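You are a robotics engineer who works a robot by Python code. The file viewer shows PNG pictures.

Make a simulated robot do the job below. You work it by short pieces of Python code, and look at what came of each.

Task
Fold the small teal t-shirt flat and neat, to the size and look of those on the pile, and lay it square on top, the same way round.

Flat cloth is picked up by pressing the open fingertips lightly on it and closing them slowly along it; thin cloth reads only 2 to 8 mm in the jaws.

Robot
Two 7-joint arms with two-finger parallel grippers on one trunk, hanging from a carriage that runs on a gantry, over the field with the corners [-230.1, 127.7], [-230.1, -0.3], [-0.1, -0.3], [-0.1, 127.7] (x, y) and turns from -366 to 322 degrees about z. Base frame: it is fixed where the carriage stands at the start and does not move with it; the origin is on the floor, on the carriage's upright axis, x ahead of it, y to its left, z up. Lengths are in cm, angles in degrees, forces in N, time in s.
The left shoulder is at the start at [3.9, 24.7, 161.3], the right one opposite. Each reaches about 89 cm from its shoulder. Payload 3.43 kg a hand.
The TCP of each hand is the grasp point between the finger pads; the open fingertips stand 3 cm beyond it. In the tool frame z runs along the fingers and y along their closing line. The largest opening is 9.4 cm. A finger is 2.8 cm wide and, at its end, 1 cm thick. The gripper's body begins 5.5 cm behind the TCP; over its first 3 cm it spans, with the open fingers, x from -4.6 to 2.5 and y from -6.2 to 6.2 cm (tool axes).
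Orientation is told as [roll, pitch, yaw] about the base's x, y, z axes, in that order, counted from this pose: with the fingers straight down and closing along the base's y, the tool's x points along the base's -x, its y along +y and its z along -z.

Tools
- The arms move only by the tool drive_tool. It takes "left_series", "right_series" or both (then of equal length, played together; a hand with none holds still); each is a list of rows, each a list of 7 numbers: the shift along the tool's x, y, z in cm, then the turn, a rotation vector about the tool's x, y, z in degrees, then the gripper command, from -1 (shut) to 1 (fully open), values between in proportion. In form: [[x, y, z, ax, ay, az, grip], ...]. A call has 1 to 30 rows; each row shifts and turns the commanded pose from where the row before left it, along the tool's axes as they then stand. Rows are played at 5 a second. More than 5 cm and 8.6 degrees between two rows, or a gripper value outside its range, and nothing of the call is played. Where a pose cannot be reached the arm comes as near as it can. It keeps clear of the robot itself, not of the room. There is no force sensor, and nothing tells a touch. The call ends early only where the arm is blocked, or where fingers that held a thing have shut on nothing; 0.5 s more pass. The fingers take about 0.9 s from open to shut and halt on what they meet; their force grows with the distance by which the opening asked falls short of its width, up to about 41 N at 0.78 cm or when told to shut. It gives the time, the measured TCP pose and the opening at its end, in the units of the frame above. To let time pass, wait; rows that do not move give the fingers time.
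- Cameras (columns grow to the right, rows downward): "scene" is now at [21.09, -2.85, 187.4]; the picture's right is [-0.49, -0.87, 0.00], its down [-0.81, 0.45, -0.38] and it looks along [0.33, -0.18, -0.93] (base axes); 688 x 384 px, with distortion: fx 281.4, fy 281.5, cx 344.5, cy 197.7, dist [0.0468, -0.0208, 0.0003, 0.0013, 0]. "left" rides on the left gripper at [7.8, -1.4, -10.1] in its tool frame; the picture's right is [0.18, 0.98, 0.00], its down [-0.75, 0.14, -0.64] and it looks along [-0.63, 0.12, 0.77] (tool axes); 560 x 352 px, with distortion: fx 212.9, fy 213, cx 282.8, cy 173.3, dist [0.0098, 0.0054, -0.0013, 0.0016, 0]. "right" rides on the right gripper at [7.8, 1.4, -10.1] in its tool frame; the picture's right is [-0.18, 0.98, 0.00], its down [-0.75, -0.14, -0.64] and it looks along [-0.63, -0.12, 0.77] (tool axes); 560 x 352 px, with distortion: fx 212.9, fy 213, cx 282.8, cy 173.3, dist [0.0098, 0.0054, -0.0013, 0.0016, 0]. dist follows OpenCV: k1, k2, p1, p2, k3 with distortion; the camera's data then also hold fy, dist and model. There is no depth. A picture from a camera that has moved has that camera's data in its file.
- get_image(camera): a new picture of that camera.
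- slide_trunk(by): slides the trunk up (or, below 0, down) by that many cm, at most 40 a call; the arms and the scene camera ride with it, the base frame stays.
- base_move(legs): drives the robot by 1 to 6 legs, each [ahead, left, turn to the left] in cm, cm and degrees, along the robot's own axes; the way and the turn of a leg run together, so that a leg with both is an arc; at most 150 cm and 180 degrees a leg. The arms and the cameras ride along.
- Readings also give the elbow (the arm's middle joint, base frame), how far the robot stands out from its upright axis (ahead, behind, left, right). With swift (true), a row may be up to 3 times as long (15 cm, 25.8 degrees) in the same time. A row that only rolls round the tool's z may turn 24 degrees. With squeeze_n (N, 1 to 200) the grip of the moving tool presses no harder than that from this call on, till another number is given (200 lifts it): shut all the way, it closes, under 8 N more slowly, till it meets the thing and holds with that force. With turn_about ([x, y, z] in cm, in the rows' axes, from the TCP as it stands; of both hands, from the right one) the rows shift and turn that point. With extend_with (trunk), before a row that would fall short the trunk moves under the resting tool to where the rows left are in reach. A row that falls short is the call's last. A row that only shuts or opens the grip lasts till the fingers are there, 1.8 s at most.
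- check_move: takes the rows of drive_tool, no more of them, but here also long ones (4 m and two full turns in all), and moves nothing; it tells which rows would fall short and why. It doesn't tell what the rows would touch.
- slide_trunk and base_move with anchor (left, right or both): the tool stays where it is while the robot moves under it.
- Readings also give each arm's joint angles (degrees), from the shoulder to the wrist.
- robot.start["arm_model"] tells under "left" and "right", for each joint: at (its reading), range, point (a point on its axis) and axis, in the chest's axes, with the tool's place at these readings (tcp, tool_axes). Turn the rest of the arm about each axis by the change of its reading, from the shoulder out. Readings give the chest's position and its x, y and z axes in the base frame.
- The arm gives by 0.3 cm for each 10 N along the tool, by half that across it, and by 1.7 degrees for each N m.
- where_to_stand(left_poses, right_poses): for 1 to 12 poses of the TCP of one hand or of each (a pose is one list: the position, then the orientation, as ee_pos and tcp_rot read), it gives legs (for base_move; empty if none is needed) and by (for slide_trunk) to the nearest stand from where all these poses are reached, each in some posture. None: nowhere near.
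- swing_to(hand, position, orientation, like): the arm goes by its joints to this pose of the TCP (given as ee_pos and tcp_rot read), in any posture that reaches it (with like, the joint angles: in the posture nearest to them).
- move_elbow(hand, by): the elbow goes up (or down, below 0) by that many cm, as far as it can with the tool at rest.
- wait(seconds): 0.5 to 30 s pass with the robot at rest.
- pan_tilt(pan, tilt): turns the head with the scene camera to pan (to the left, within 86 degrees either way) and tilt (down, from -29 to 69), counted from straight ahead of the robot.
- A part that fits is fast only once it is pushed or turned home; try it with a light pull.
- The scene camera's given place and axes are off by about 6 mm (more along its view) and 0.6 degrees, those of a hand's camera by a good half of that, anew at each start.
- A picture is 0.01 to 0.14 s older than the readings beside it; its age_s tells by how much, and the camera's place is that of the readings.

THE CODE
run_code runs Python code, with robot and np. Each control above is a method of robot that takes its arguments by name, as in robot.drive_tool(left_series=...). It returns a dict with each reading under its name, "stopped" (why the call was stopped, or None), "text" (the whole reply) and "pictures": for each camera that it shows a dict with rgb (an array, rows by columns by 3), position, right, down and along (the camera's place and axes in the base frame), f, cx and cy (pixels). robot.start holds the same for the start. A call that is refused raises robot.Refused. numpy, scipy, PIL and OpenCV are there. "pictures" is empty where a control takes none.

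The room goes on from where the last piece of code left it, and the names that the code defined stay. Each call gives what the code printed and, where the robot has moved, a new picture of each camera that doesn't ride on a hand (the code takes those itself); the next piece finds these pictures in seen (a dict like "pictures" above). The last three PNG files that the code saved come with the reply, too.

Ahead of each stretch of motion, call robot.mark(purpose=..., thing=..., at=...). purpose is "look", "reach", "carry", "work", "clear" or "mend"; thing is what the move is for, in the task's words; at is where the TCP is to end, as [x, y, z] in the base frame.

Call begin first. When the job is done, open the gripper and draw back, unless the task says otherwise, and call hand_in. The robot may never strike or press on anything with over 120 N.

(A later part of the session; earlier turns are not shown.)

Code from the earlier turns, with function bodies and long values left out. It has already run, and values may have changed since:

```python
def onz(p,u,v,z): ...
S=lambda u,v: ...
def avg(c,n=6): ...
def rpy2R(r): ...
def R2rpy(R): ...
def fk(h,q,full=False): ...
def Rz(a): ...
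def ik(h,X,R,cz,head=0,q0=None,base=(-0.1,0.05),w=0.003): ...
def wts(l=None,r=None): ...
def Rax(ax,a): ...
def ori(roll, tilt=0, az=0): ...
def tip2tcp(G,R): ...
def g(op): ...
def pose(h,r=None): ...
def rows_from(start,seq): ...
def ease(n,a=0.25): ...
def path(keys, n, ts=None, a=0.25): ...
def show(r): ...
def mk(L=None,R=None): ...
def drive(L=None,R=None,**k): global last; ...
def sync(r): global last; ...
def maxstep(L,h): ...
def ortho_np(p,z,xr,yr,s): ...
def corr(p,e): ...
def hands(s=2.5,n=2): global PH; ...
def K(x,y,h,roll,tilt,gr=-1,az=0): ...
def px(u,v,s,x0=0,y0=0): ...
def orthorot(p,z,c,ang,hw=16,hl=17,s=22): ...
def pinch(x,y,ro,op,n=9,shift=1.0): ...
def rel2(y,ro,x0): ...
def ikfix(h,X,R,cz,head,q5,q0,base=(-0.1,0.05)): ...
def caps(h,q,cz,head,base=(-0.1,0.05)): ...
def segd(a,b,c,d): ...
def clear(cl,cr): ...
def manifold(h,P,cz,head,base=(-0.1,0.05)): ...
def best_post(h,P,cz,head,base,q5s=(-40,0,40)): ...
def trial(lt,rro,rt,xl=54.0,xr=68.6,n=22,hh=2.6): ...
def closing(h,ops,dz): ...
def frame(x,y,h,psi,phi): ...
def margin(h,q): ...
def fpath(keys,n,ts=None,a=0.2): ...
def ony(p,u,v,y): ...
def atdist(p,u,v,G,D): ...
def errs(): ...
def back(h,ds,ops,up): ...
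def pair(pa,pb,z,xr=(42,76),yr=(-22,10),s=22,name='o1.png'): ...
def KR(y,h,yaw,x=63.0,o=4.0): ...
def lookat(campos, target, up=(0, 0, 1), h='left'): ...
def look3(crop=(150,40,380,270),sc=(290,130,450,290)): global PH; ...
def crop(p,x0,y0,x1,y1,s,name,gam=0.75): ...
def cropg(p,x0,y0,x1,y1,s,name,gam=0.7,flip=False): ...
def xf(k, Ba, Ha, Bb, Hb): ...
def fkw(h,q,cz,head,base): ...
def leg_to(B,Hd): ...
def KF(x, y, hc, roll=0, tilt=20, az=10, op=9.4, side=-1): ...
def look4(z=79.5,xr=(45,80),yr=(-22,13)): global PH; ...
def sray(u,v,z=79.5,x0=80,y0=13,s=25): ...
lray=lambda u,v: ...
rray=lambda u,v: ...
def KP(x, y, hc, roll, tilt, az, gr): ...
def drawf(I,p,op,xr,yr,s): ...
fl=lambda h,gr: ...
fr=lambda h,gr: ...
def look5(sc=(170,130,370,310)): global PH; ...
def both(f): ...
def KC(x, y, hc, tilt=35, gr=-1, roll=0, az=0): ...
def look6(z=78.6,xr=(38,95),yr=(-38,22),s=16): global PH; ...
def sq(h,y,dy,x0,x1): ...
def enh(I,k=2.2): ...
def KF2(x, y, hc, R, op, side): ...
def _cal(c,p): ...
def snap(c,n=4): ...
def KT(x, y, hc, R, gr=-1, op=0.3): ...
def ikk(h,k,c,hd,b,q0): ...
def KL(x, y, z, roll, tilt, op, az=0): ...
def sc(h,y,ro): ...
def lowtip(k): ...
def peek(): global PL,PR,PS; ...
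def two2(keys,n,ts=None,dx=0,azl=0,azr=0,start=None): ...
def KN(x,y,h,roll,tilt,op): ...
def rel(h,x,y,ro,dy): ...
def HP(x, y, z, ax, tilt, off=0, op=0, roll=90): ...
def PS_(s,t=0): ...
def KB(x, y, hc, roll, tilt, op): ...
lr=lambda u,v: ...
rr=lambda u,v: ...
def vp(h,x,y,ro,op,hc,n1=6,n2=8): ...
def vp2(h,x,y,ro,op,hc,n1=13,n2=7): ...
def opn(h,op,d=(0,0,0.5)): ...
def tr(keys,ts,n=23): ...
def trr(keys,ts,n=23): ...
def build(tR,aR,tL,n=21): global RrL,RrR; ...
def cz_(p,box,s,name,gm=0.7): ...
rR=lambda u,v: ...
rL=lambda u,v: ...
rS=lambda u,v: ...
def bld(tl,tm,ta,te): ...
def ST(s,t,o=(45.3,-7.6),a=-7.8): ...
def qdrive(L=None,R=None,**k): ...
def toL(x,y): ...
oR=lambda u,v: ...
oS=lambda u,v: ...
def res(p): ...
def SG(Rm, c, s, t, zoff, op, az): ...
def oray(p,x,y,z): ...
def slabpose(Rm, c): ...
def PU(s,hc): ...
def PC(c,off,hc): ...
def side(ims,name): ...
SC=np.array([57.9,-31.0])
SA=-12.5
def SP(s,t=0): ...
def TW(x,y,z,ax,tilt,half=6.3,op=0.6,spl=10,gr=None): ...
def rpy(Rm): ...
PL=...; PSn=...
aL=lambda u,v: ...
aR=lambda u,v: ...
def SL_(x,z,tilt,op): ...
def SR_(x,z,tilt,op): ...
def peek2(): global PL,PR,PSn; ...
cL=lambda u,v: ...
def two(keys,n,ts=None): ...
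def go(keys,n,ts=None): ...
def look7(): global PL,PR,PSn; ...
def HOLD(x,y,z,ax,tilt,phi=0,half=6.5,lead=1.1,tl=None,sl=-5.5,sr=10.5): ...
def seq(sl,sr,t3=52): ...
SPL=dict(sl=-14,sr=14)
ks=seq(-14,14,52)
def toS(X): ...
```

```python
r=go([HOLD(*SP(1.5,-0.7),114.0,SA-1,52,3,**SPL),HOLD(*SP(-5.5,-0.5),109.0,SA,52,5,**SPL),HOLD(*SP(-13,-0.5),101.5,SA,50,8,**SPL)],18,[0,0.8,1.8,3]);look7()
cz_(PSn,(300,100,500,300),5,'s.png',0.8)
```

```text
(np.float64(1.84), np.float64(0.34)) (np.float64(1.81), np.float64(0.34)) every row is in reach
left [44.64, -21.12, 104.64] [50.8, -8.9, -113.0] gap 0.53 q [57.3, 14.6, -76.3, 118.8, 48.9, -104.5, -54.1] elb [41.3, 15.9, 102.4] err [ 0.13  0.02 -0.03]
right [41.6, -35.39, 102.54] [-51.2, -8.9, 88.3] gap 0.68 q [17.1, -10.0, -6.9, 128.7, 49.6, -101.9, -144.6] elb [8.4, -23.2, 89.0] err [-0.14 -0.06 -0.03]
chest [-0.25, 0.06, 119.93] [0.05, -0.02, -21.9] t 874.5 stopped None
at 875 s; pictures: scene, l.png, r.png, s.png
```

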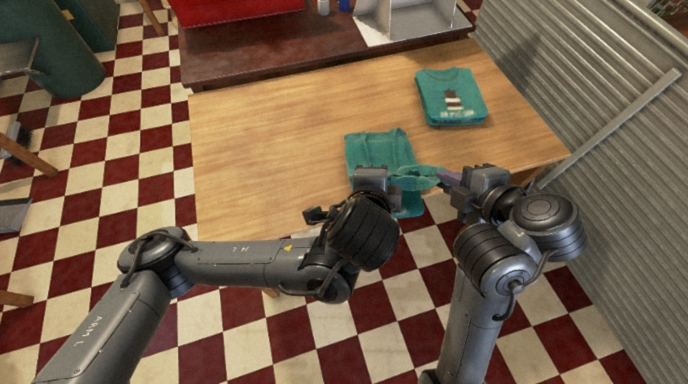

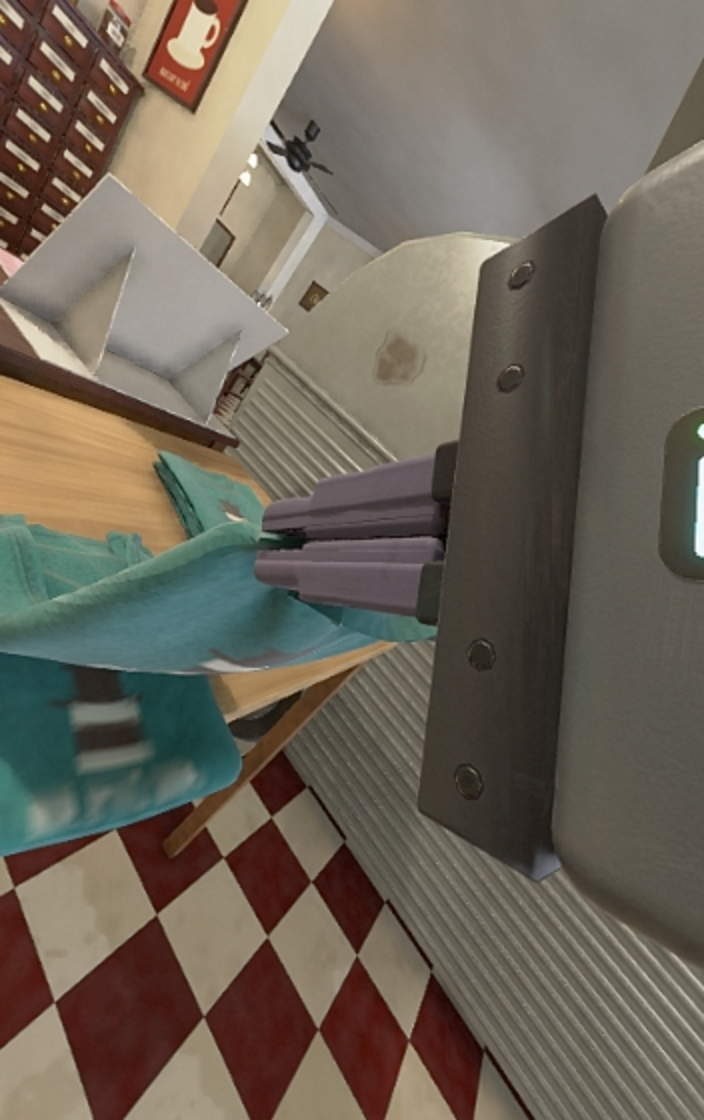

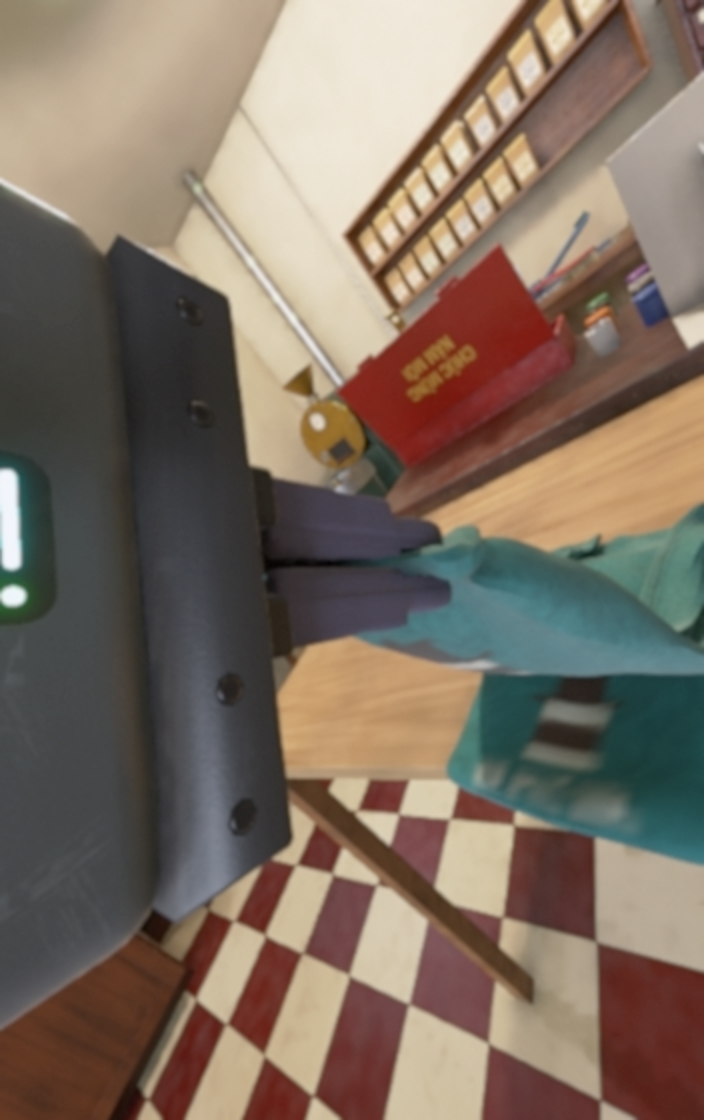

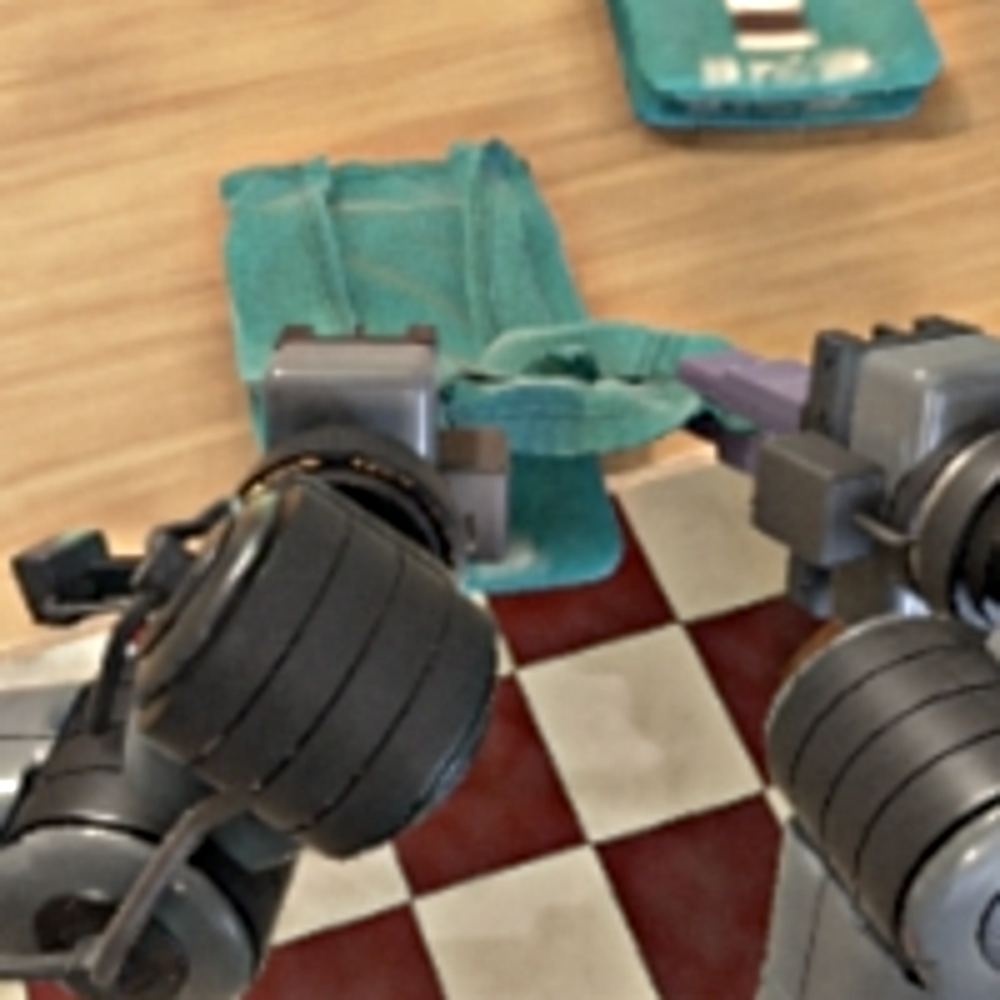

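```python
for nm,(u,v) in dict(hemL=(228,178),hemM=(390,163),hemR=(525,160),Le=(225,250),Le2=(243,375),Re=(560,240),Re2=(585,315),slabNR=(610,575),ridge=(400,207)).items():
    print(nm,[toS(onz(PSn,300+u/5,100+v/5,z)).tolist() for z in (79,80,81)])
for nm,(u,v) in dict(cL=(0,652),cM=(100,668),cR=(207,675),slabNR=(240,770),slabN=(0,855)).items():
    print(nm,[toS(onz(PL,559-v/2,u/2,z)).tolist() for z in (79.7,82,85)])
```

```text
hemL [[17.5, 8.9], [16.6, 8.9], [15.8, 9.0]]
hemM [[17.8, -1.5], [17.0, -1.2], [16.1, -1.0]]
hemR [[17.3, -10.0], [16.5, -9.6], [15.6, -9.3]]
Le [[11.9, 9.5], [11.1, 9.6], [10.4, 9.7]]
Le2 [[2.8, 9.3], [2.2, 9.3], [1.5, 9.4]]
Re [[10.9, -11.0], [10.2, -10.6], [9.4, -10.2]]
Re2 [[5.3, -11.3], [4.6, -11.0], [4.0, -10.6]]
slabNR [[-11.5, -9.2], [-11.9, -8.9], [-12.4, -8.5]]
ridge [[14.3, -1.6], [13.5, -1.4], [12.7, -1.1]]
cL [[1.9, 5.8], [-0.0, 6.6], [-2.6, 7.8]]
cM [[0.2, -0.5], [-1.6, 0.9], [-3.9, 2.7]]
cR [[-1.0, -10.0], [-2.7, -7.8], [-4.9, -5.0]]
slabNR [[-10.6, -9.3], [-11.5, -7.2], [-12.7, -4.5]]
slabN [[-11.3, 6.7], [-12.1, 7.5], [-13.3, 8.5]]
at 875 s; pictures: none, as the robot has not moved
```

```python
r=go([HOLD(*SP(-13.4,0.4),106.0,SA,52,8,**SPL)],8);look7()
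def os_(z=80.3,s=26): enh(orthorot(PSn,z,SC,SA,16,19,s),1.5).save('s.png')
os_()
```

```text
(np.float64(0.7), np.float64(0.31)) (np.float64(0.7), np.float64(0.31)) every row is in reach
left [44.34, -20.16, 109.03] [52.7, -8.4, -113.3] gap 0.53 q [61.4, 14.9, -73.9, 121.8, 46.2, -109.4, -53.2] elb [42.5, 15.6, 104.7] err [ 0.1   0.   -0.07]
right [41.28, -34.31, 106.9] [-52.7, -8.4, 88.4] gap 0.68 q [21.3, -4.7, -11.1, 131.6, 46.5, -106.0, -134.0] elb [9.5, -26.8, 89.6] err [-0.2   0.04 -0.1 ]
chest [-0.26, 0.06, 119.93] [0.05, -0.02, -21.9] t 877.9 stopped None
at 878 s; pictures: scene, l.png, r.png, s.png
```

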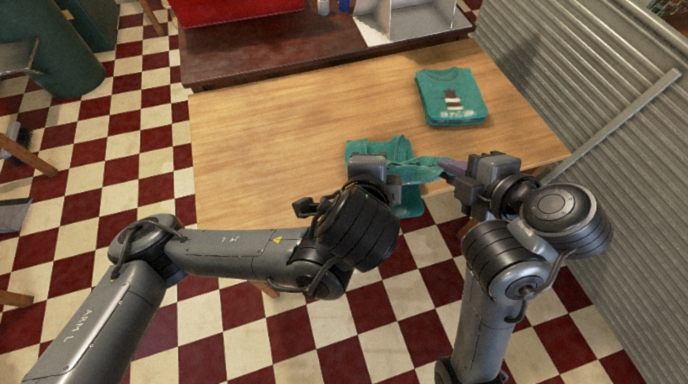

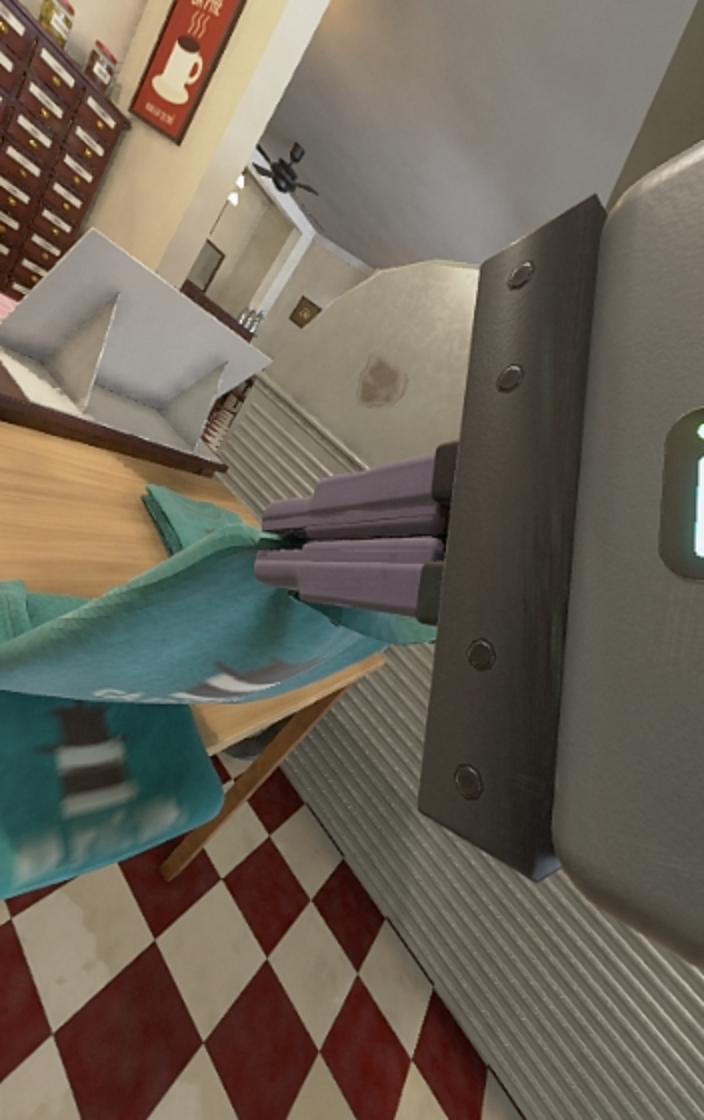

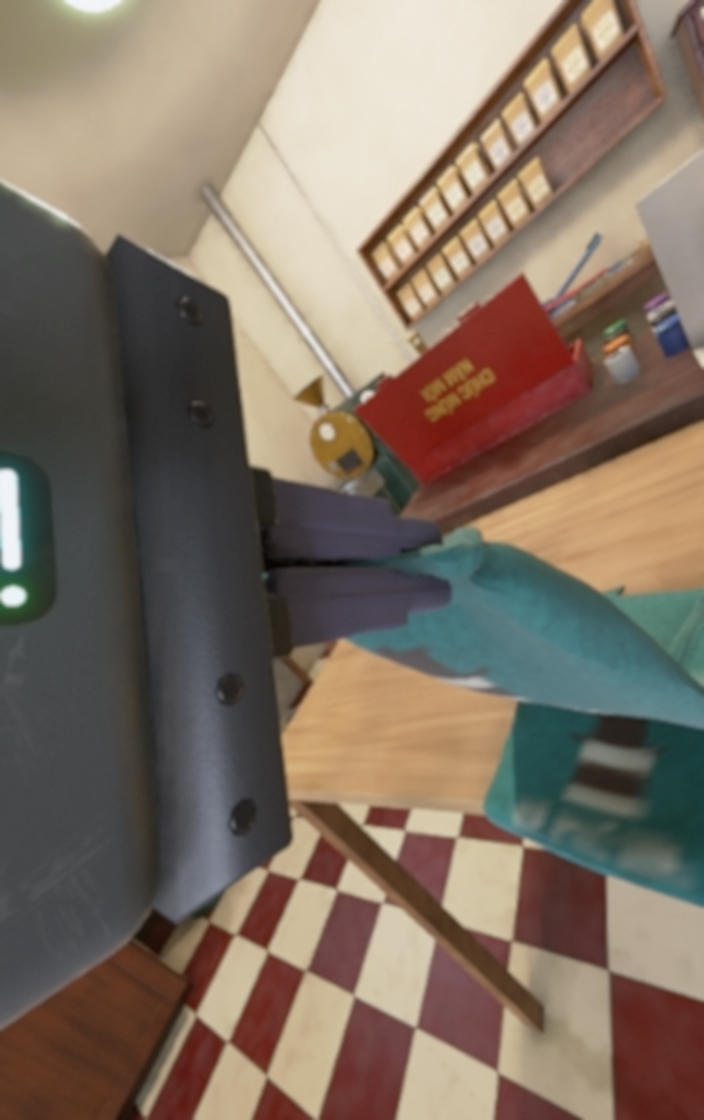

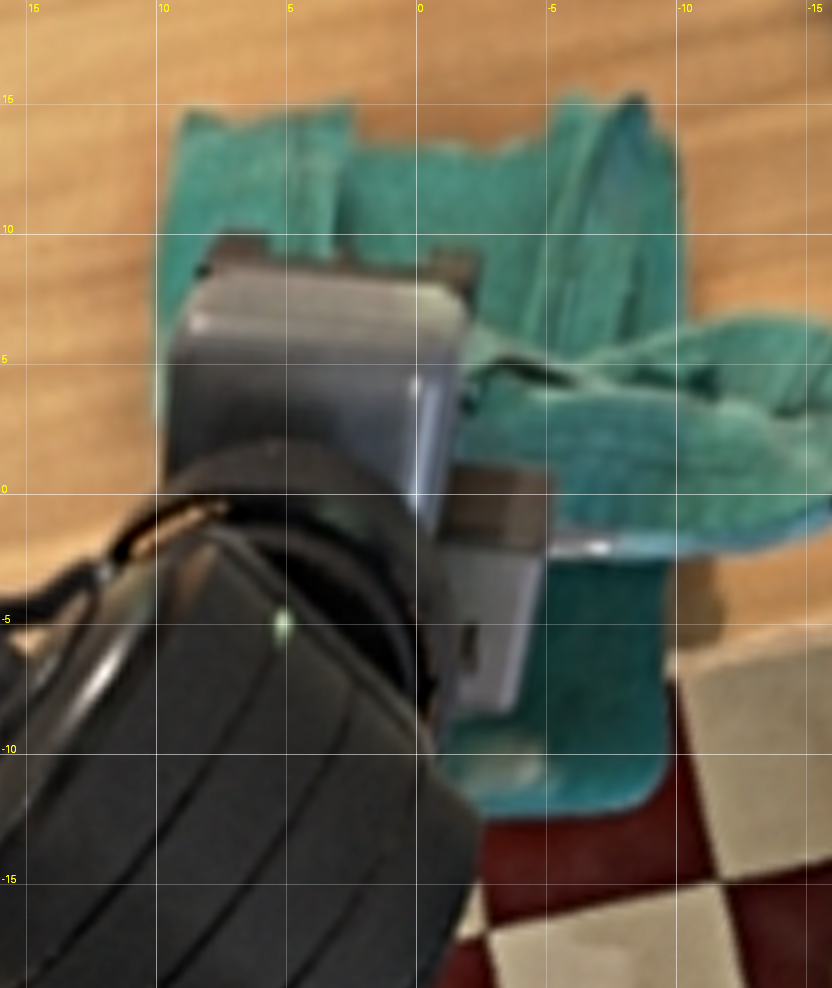

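```python
look7(); 
print(SPL)
```

```text
{'sl': -14, 'sr': 14}
at 878 s; pictures: l.png, r.png, s.png
```

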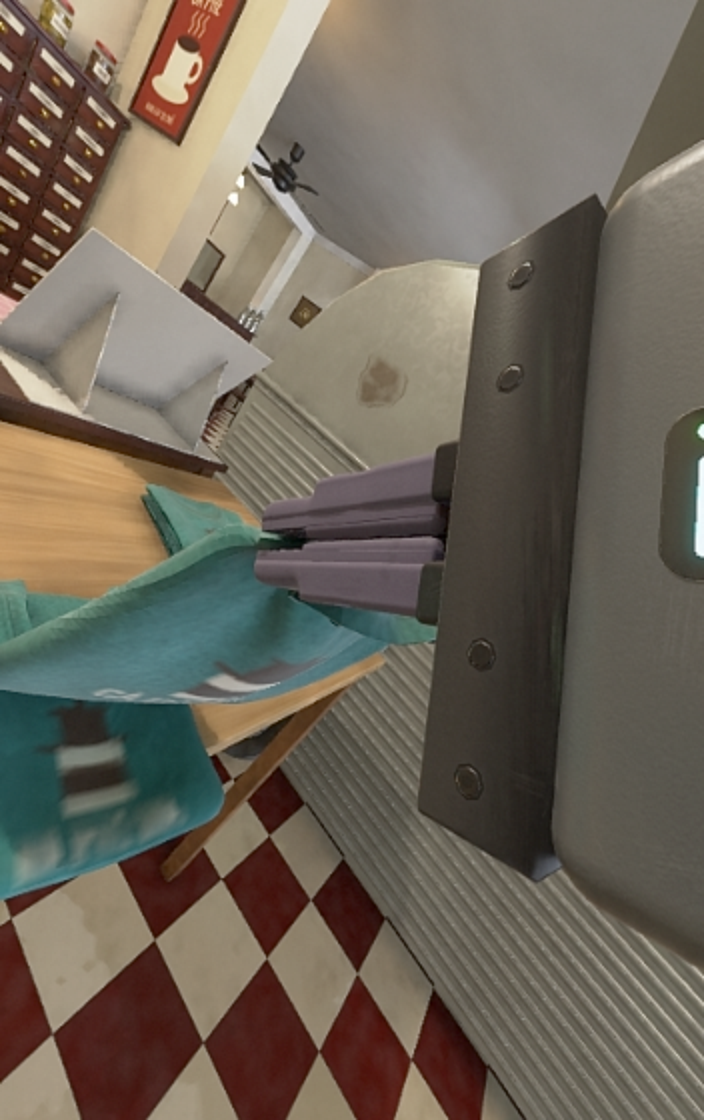

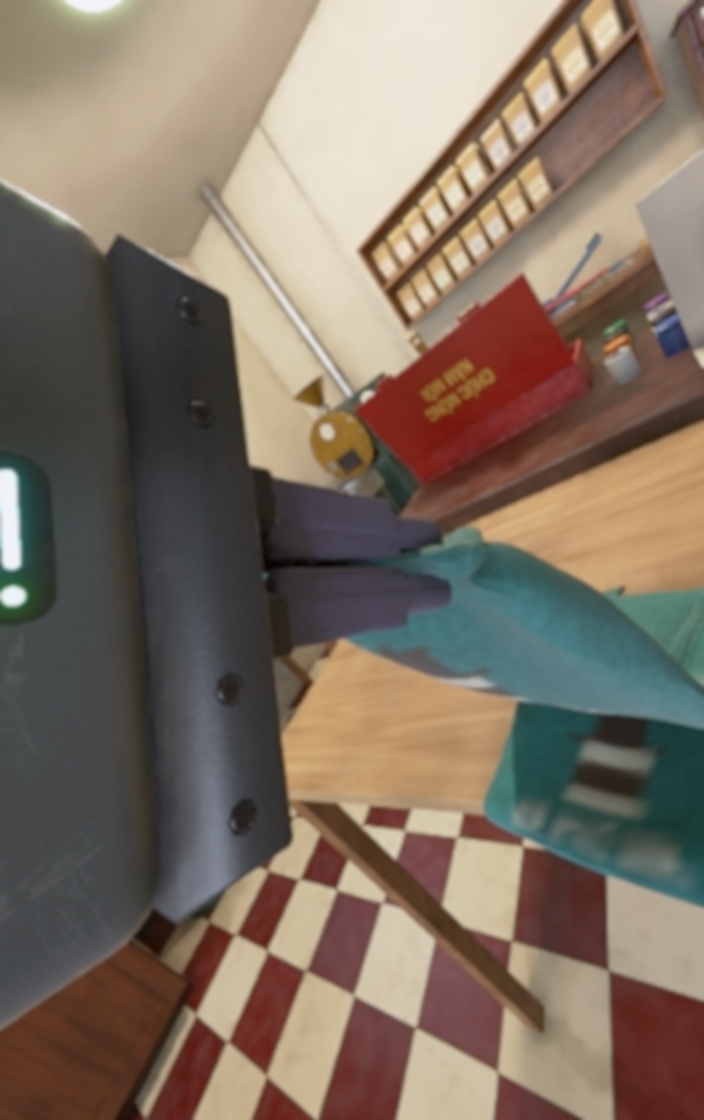

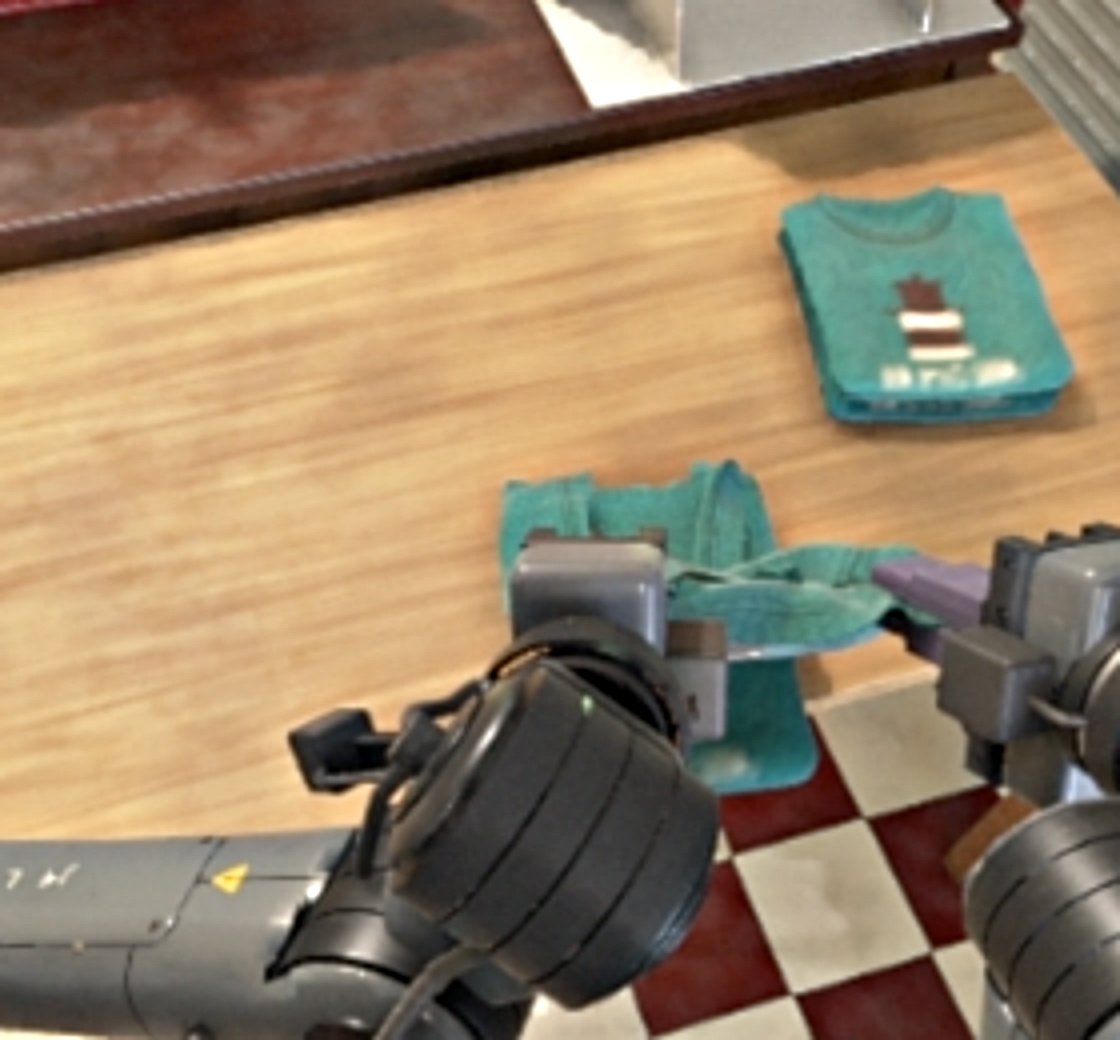

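```python
robot.mark(purpose='work',thing='small teal t-shirt',at=[*SP(-15,0.5),108.0])
r=go([HOLD(*SP(-15.0,0.5),108.0,SA,54,9,**SPL)],6)
look7(); os_()
```

```text
(np.float64(0.52), np.float64(0.41)) (np.float64(0.52), np.float64(0.41)) left hand would fall short: row 3, 4, 5 (row 3: the arm would meet the robot's body; short by 0.4 cm and 0.0 degrees; the last pose is in reach with the trunk moved by -10.0 cm; with extend_with the robot looks for a place from which the rows are in reach)
at 878 s; pictures: scene, l.png, r.png, s.png
```

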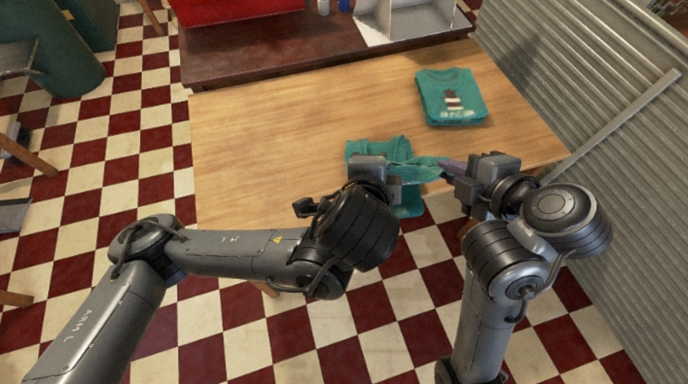

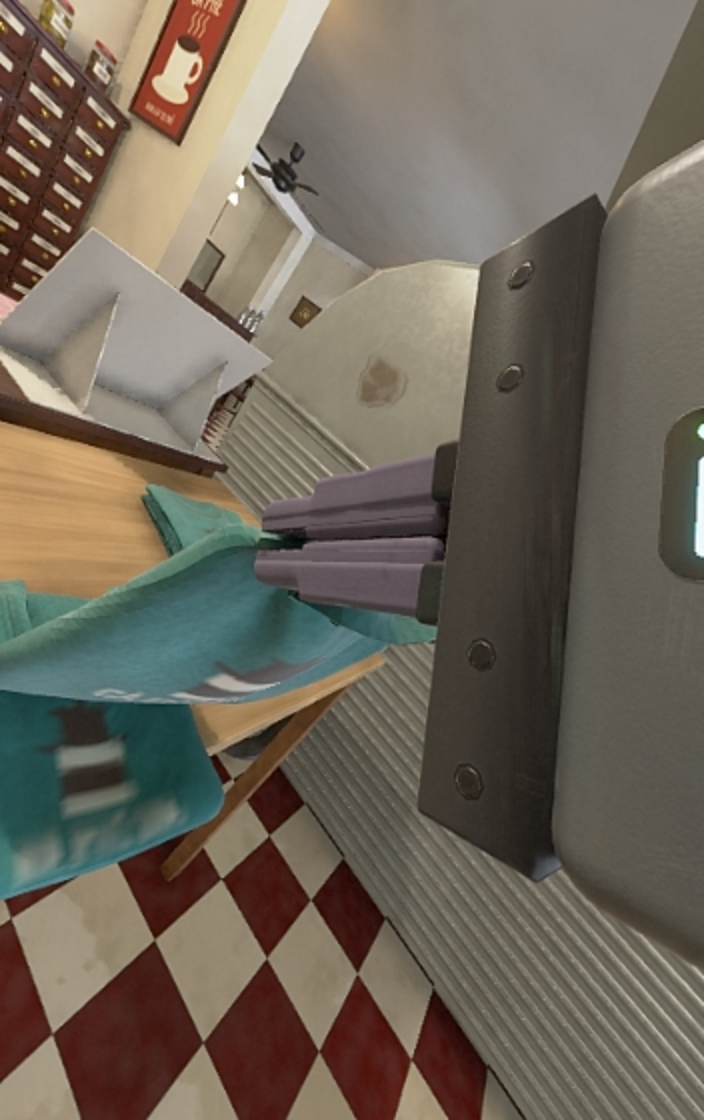

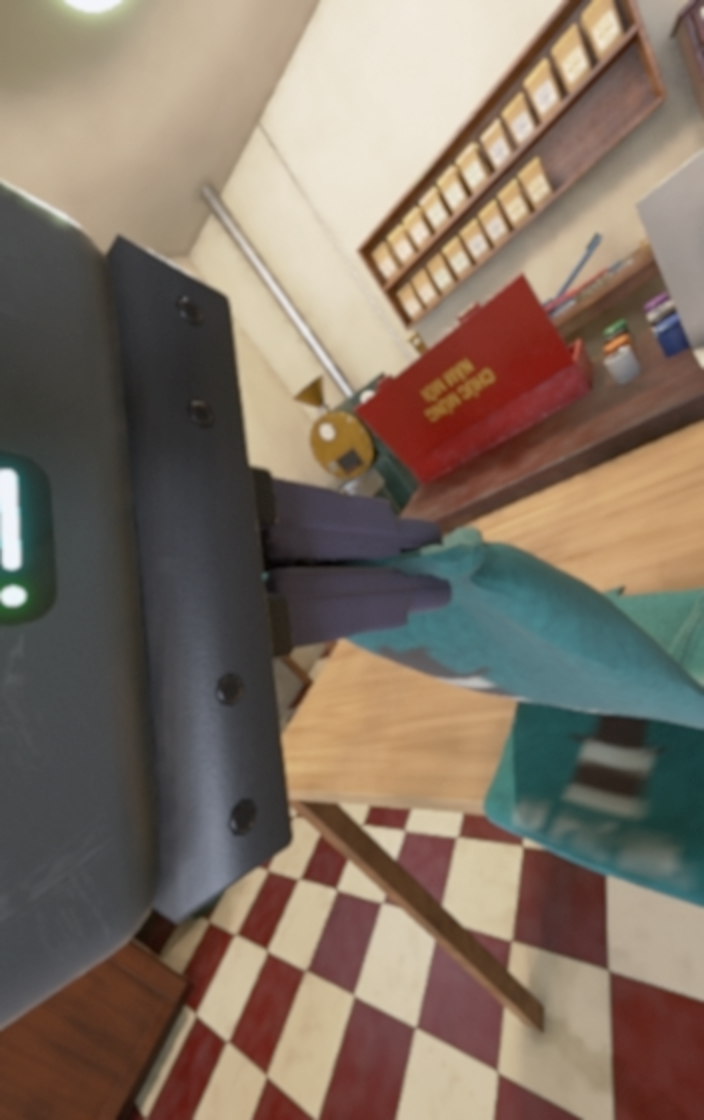

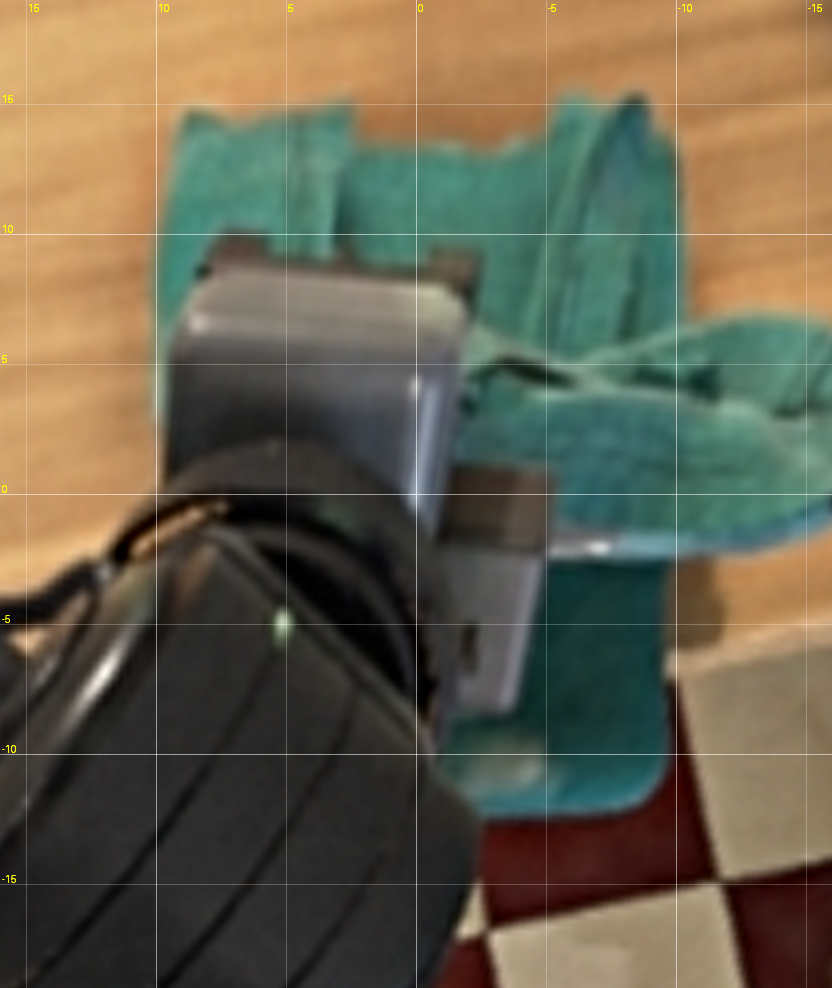

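```python
def chk(keys,n,ts=None):
    L_,R_=two(keys,n,ts);ml,mr=maxstep(L_,'left'),maxstep(R_,'right')
    t=robot.check_move(**mk(L_,R_))['text'];print(np.round(ml,1),np.round(mr,1),t[:220]);return 'every row' in t
for s,z,ti in ((-13.4,109,52),(-13.4,109,50),(-14,108.6,50),(-13,109.2,54),(-14.5,108.3,48)):
    print(s,z,ti,end=' ');chk([HOLD(*SP(s,0.5),z,SA,ti,8,**SPL)],6)
print('lay')
chk([HOLD(*SP(-15.5,0.6),99,SA,48,0,**SPL),HOLD(*SP(-7,0.7),96,SA,42,-25,**SPL),HOLD(*SP(0,0.8),92,SA,34,-50,**SPL),HOLD(*SP(7.6,0.8),84,SA,22,-85,**SPL)],30)
```

```text
-13.4 109 52 [0.6 0. ] [0.6 0. ] every row is in reach
-13.4 109 50 [0.6 0.4] [0.6 0.4] every row is in reach
-14 108.6 50 [0.6 0.4] [0.6 0.4] every row is in reach
-13 109.2 54 [0.6 0.4] [0.6 0.4] every row is in reach
-14.5 108.3 48 [0.5 0.8] [0.5 0.8] every row is in reach
lay
[2. 2.] [1.8 2. ] every row is in reach
at 878 s; pictures: scene
```

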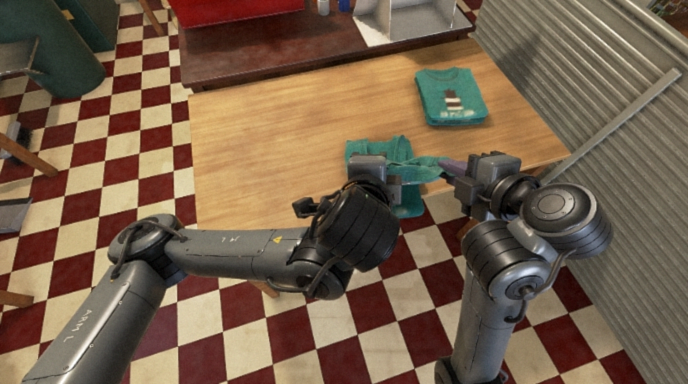

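```python
robot.mark(purpose='work',thing='small teal t-shirt',at=[*SP(-14,0.5),108.8])
r=go([HOLD(*SP(-14.0,0.5),108.8,SA,50,8,**SPL)],6)
print(r['stopped'] if r else None)
look7(); os_()
```

```text
(np.float64(0.6), np.float64(0.41)) (np.float64(0.6), np.float64(0.41)) every row is in reach
left [43.84, -19.98, 111.92] [50.7, -9.0, -113.1] gap 0.53 q [61.5, 12.2, -68.0, 122.0, 43.6, -114.6, -55.1] elb [42.3, 14.1, 104.9] err [ 0.09 -0.03 -0.05]
right [40.75, -34.13, 109.75] [-51.0, -8.8, 88.0] gap 0.68 q [26.4, 0.1, -13.1, 132.2, 44.9, -112.4, -126.3] elb [11.0, -30.3, 91.0] err [-0.23  0.01 -0.12]
chest [-0.25, 0.06, 119.94] [0.05, -0.02, -21.9] t 879.8 stopped None
None
at 880 s; pictures: scene, l.png, r.png, s.png
```

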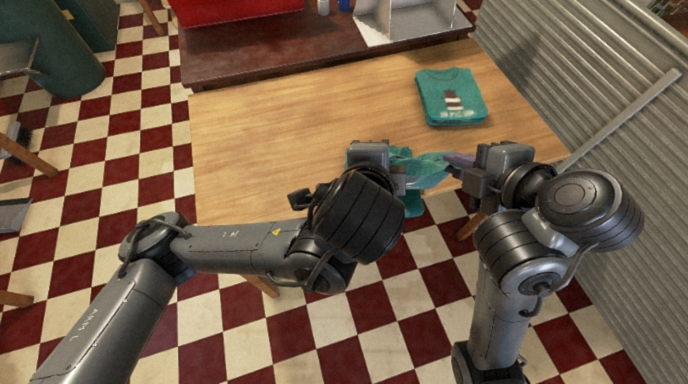

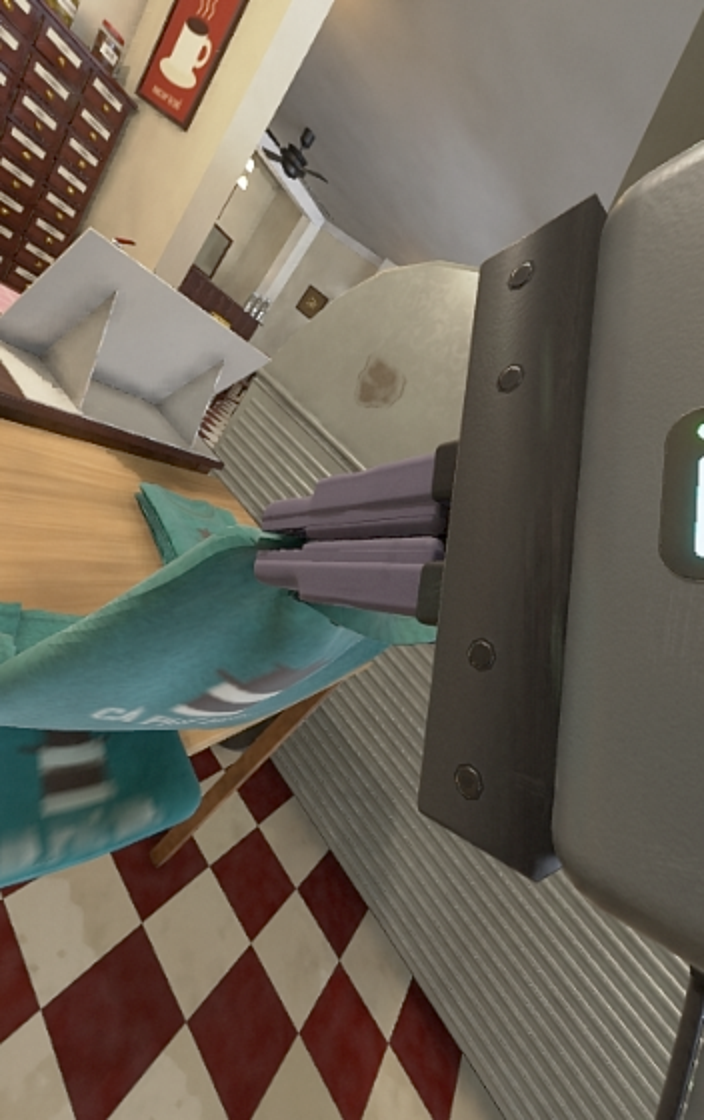

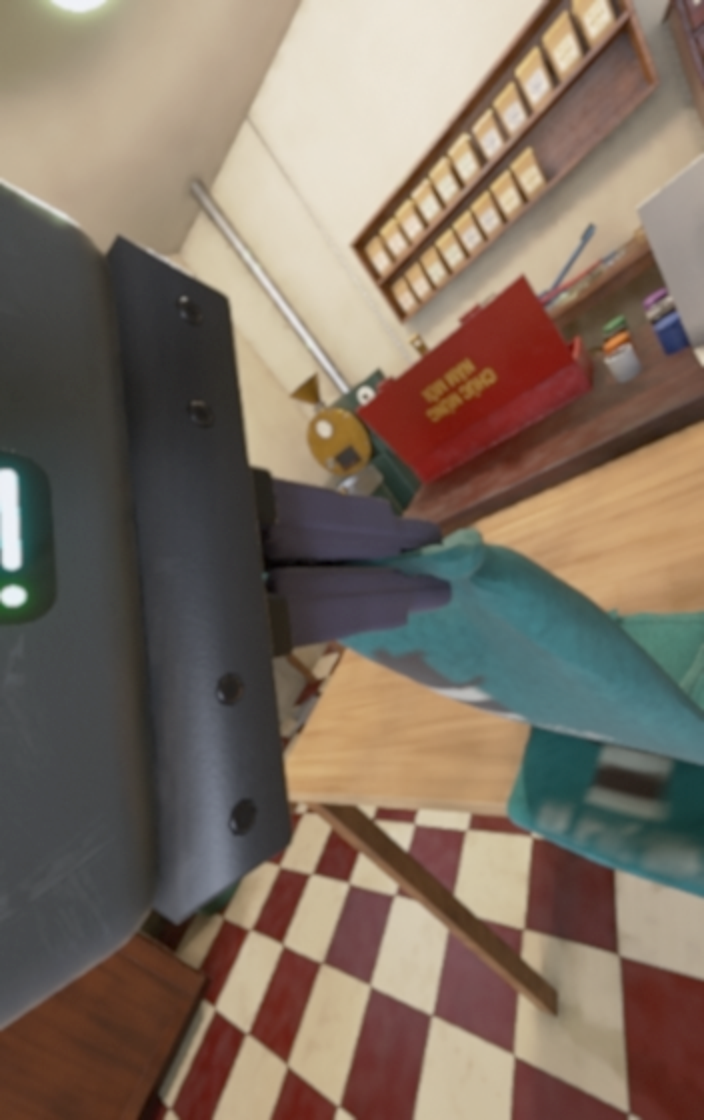

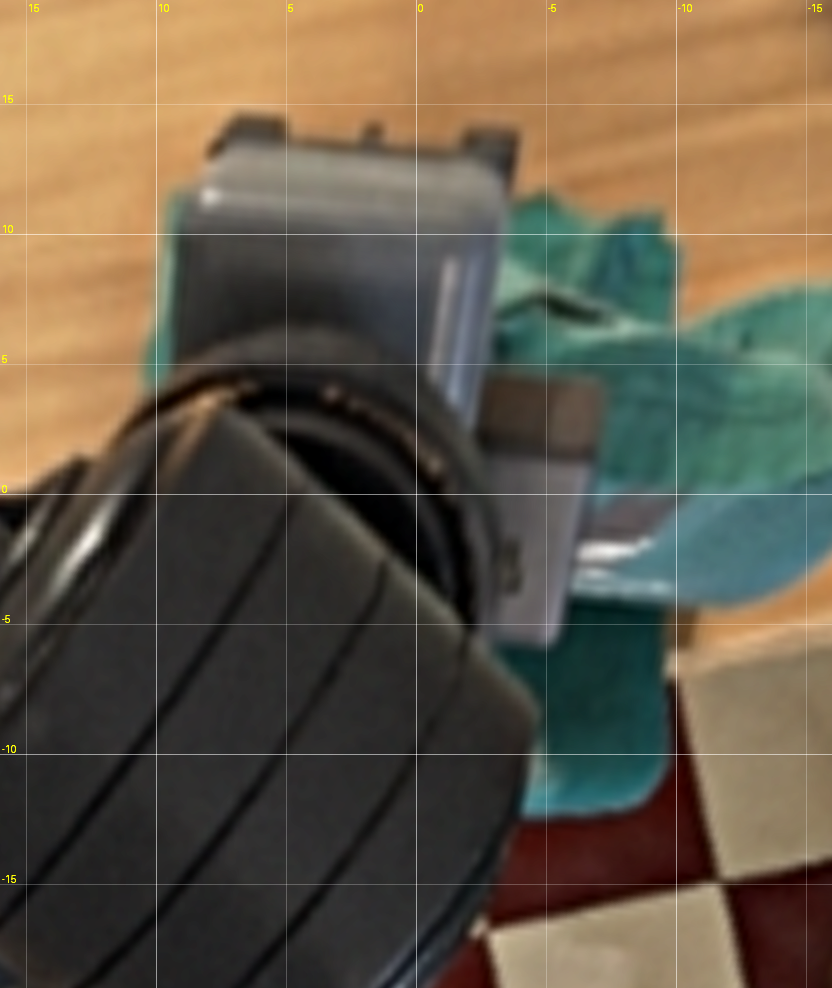

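```python
robot.mark(purpose='work',thing='small teal t-shirt',at=[*SP(-13,0.6),98.5])
r=go([HOLD(*SP(-15.0,0.5),103,SA,48,4,**SPL),HOLD(*SP(-14.0,0.6),99,SA,46,-3,**SPL)],14)
look7(); os_()
```

```text
(np.float64(1.08), np.float64(0.35)) (np.float64(1.09), np.float64(0.35)) every row is in reach
left [44.16, -19.91, 102.28] [47.0, -9.6, -112.4] gap 0.53 q [48.7, 15.1, -69.6, 120.6, 40.6, -103.6, -52.0] elb [38.9, 17.3, 98.7] err [ 0.04  0.02 -0.04]
right [40.74, -34.0, 100.13] [-47.3, -9.6, 87.7] gap 0.68 q [14.1, -7.2, -10.4, 129.0, 49.6, -102.2, -140.4] elb [6.4, -24.0, 88.1] err [-0.21  0.03 -0.06]
chest [-0.26, 0.06, 119.92] [0.05, -0.02, -21.9] t 883.4 stopped None
at 885 s; pictures: scene, l.png, r.png, s.png
```

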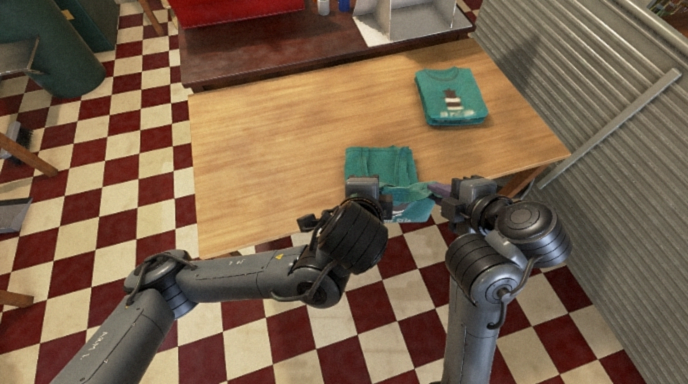

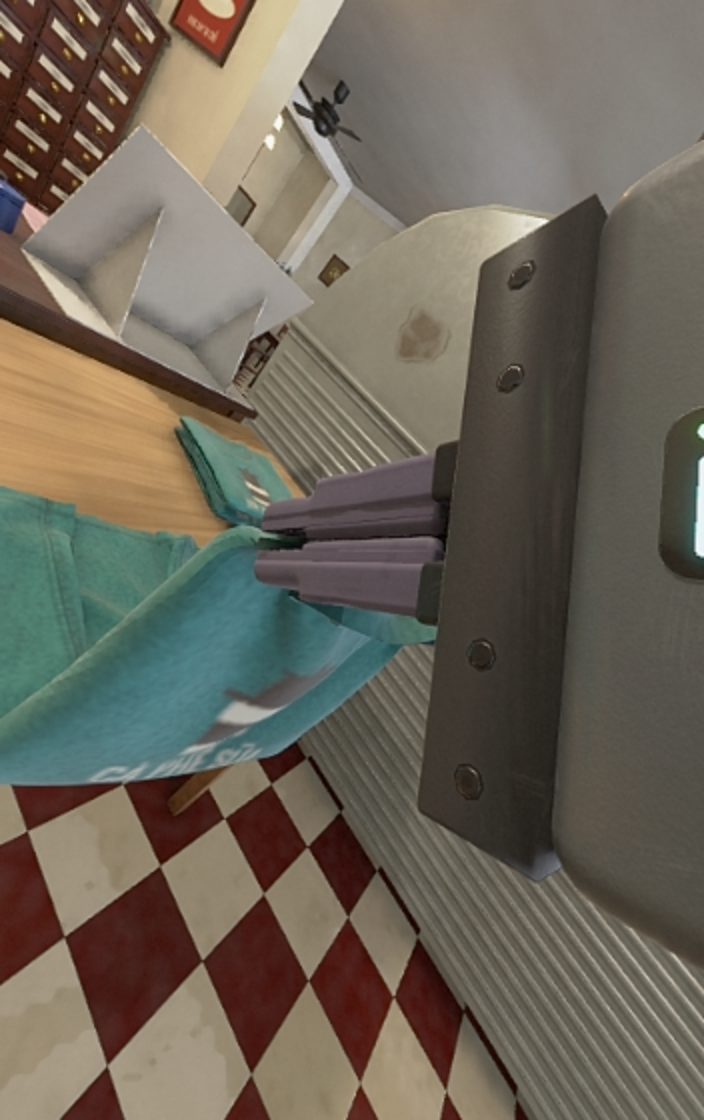

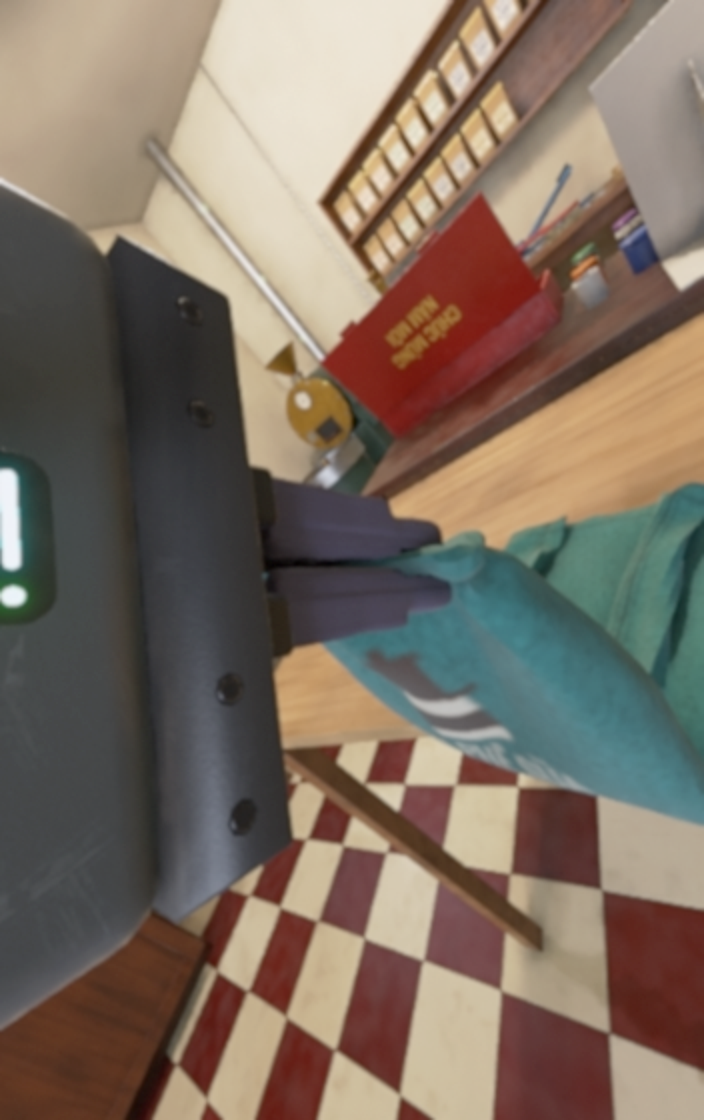

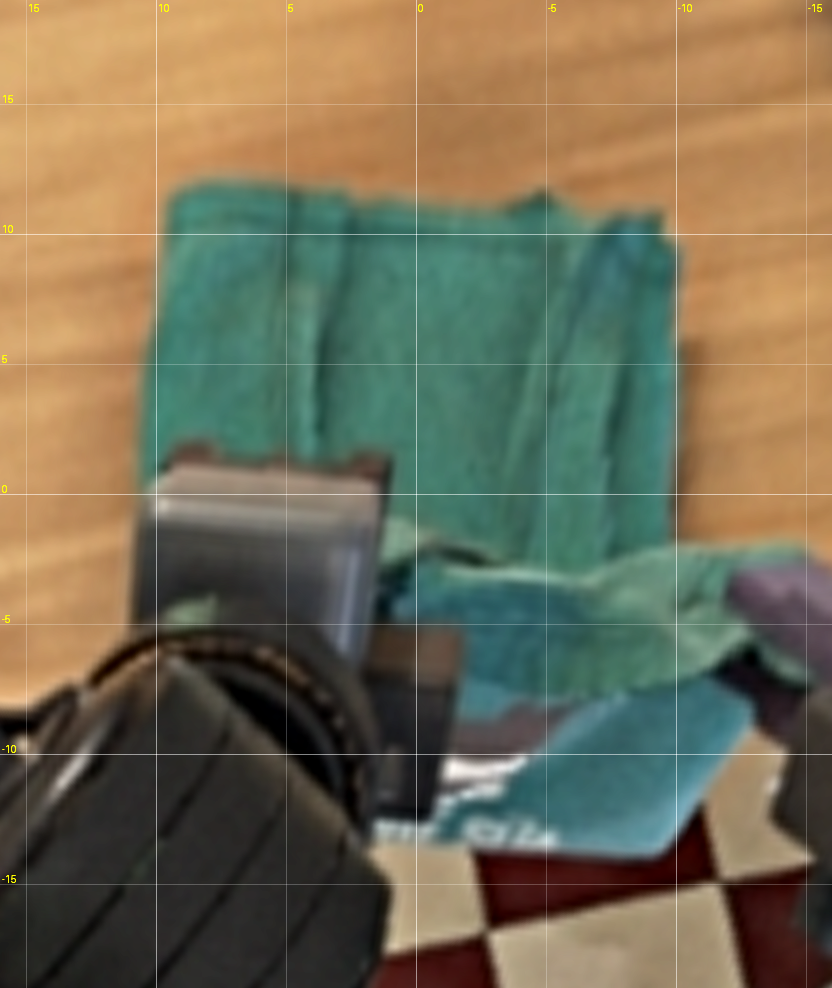

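```python
robot.mark(purpose='work',thing='small teal t-shirt',at=[*SP(5,0.7),87])
r=go([HOLD(*SP(-7,0.7),98,SA,42,-22,**SPL),HOLD(*SP(0,0.7),93.8,SA,35,-48,**SPL),HOLD(*SP(4.8,0.7),87.5,SA,27,-72,**SPL)],24)
look7(); os_(81)
```

```text
(np.float64(1.45), np.float64(1.24)) (np.float64(1.29), np.float64(1.24)) every row is in reach
left [64.36, -24.22, 90.49] [27.8, -12.4, -108.8] gap 0.53 q [39.9, -17.0, -14.7, 68.6, 25.7, -80.1, -89.0] elb [29.9, 2.9, 97.2] err [ 0.09  0.07 -0.07]
right [59.11, -37.99, 89.96] [-27.9, -12.7, 83.9] gap 0.68 q [43.4, -18.9, 9.5, 69.7, 42.4, -86.2, -144.0] elb [20.8, -23.6, 98.6] err [-0.08 -0.02  0.04]
chest [-0.27, 0.06, 119.91] [0.05, -0.02, -21.9] t 890.2 stopped None
at 900 s; pictures: scene, l.png, r.png, s.png
```

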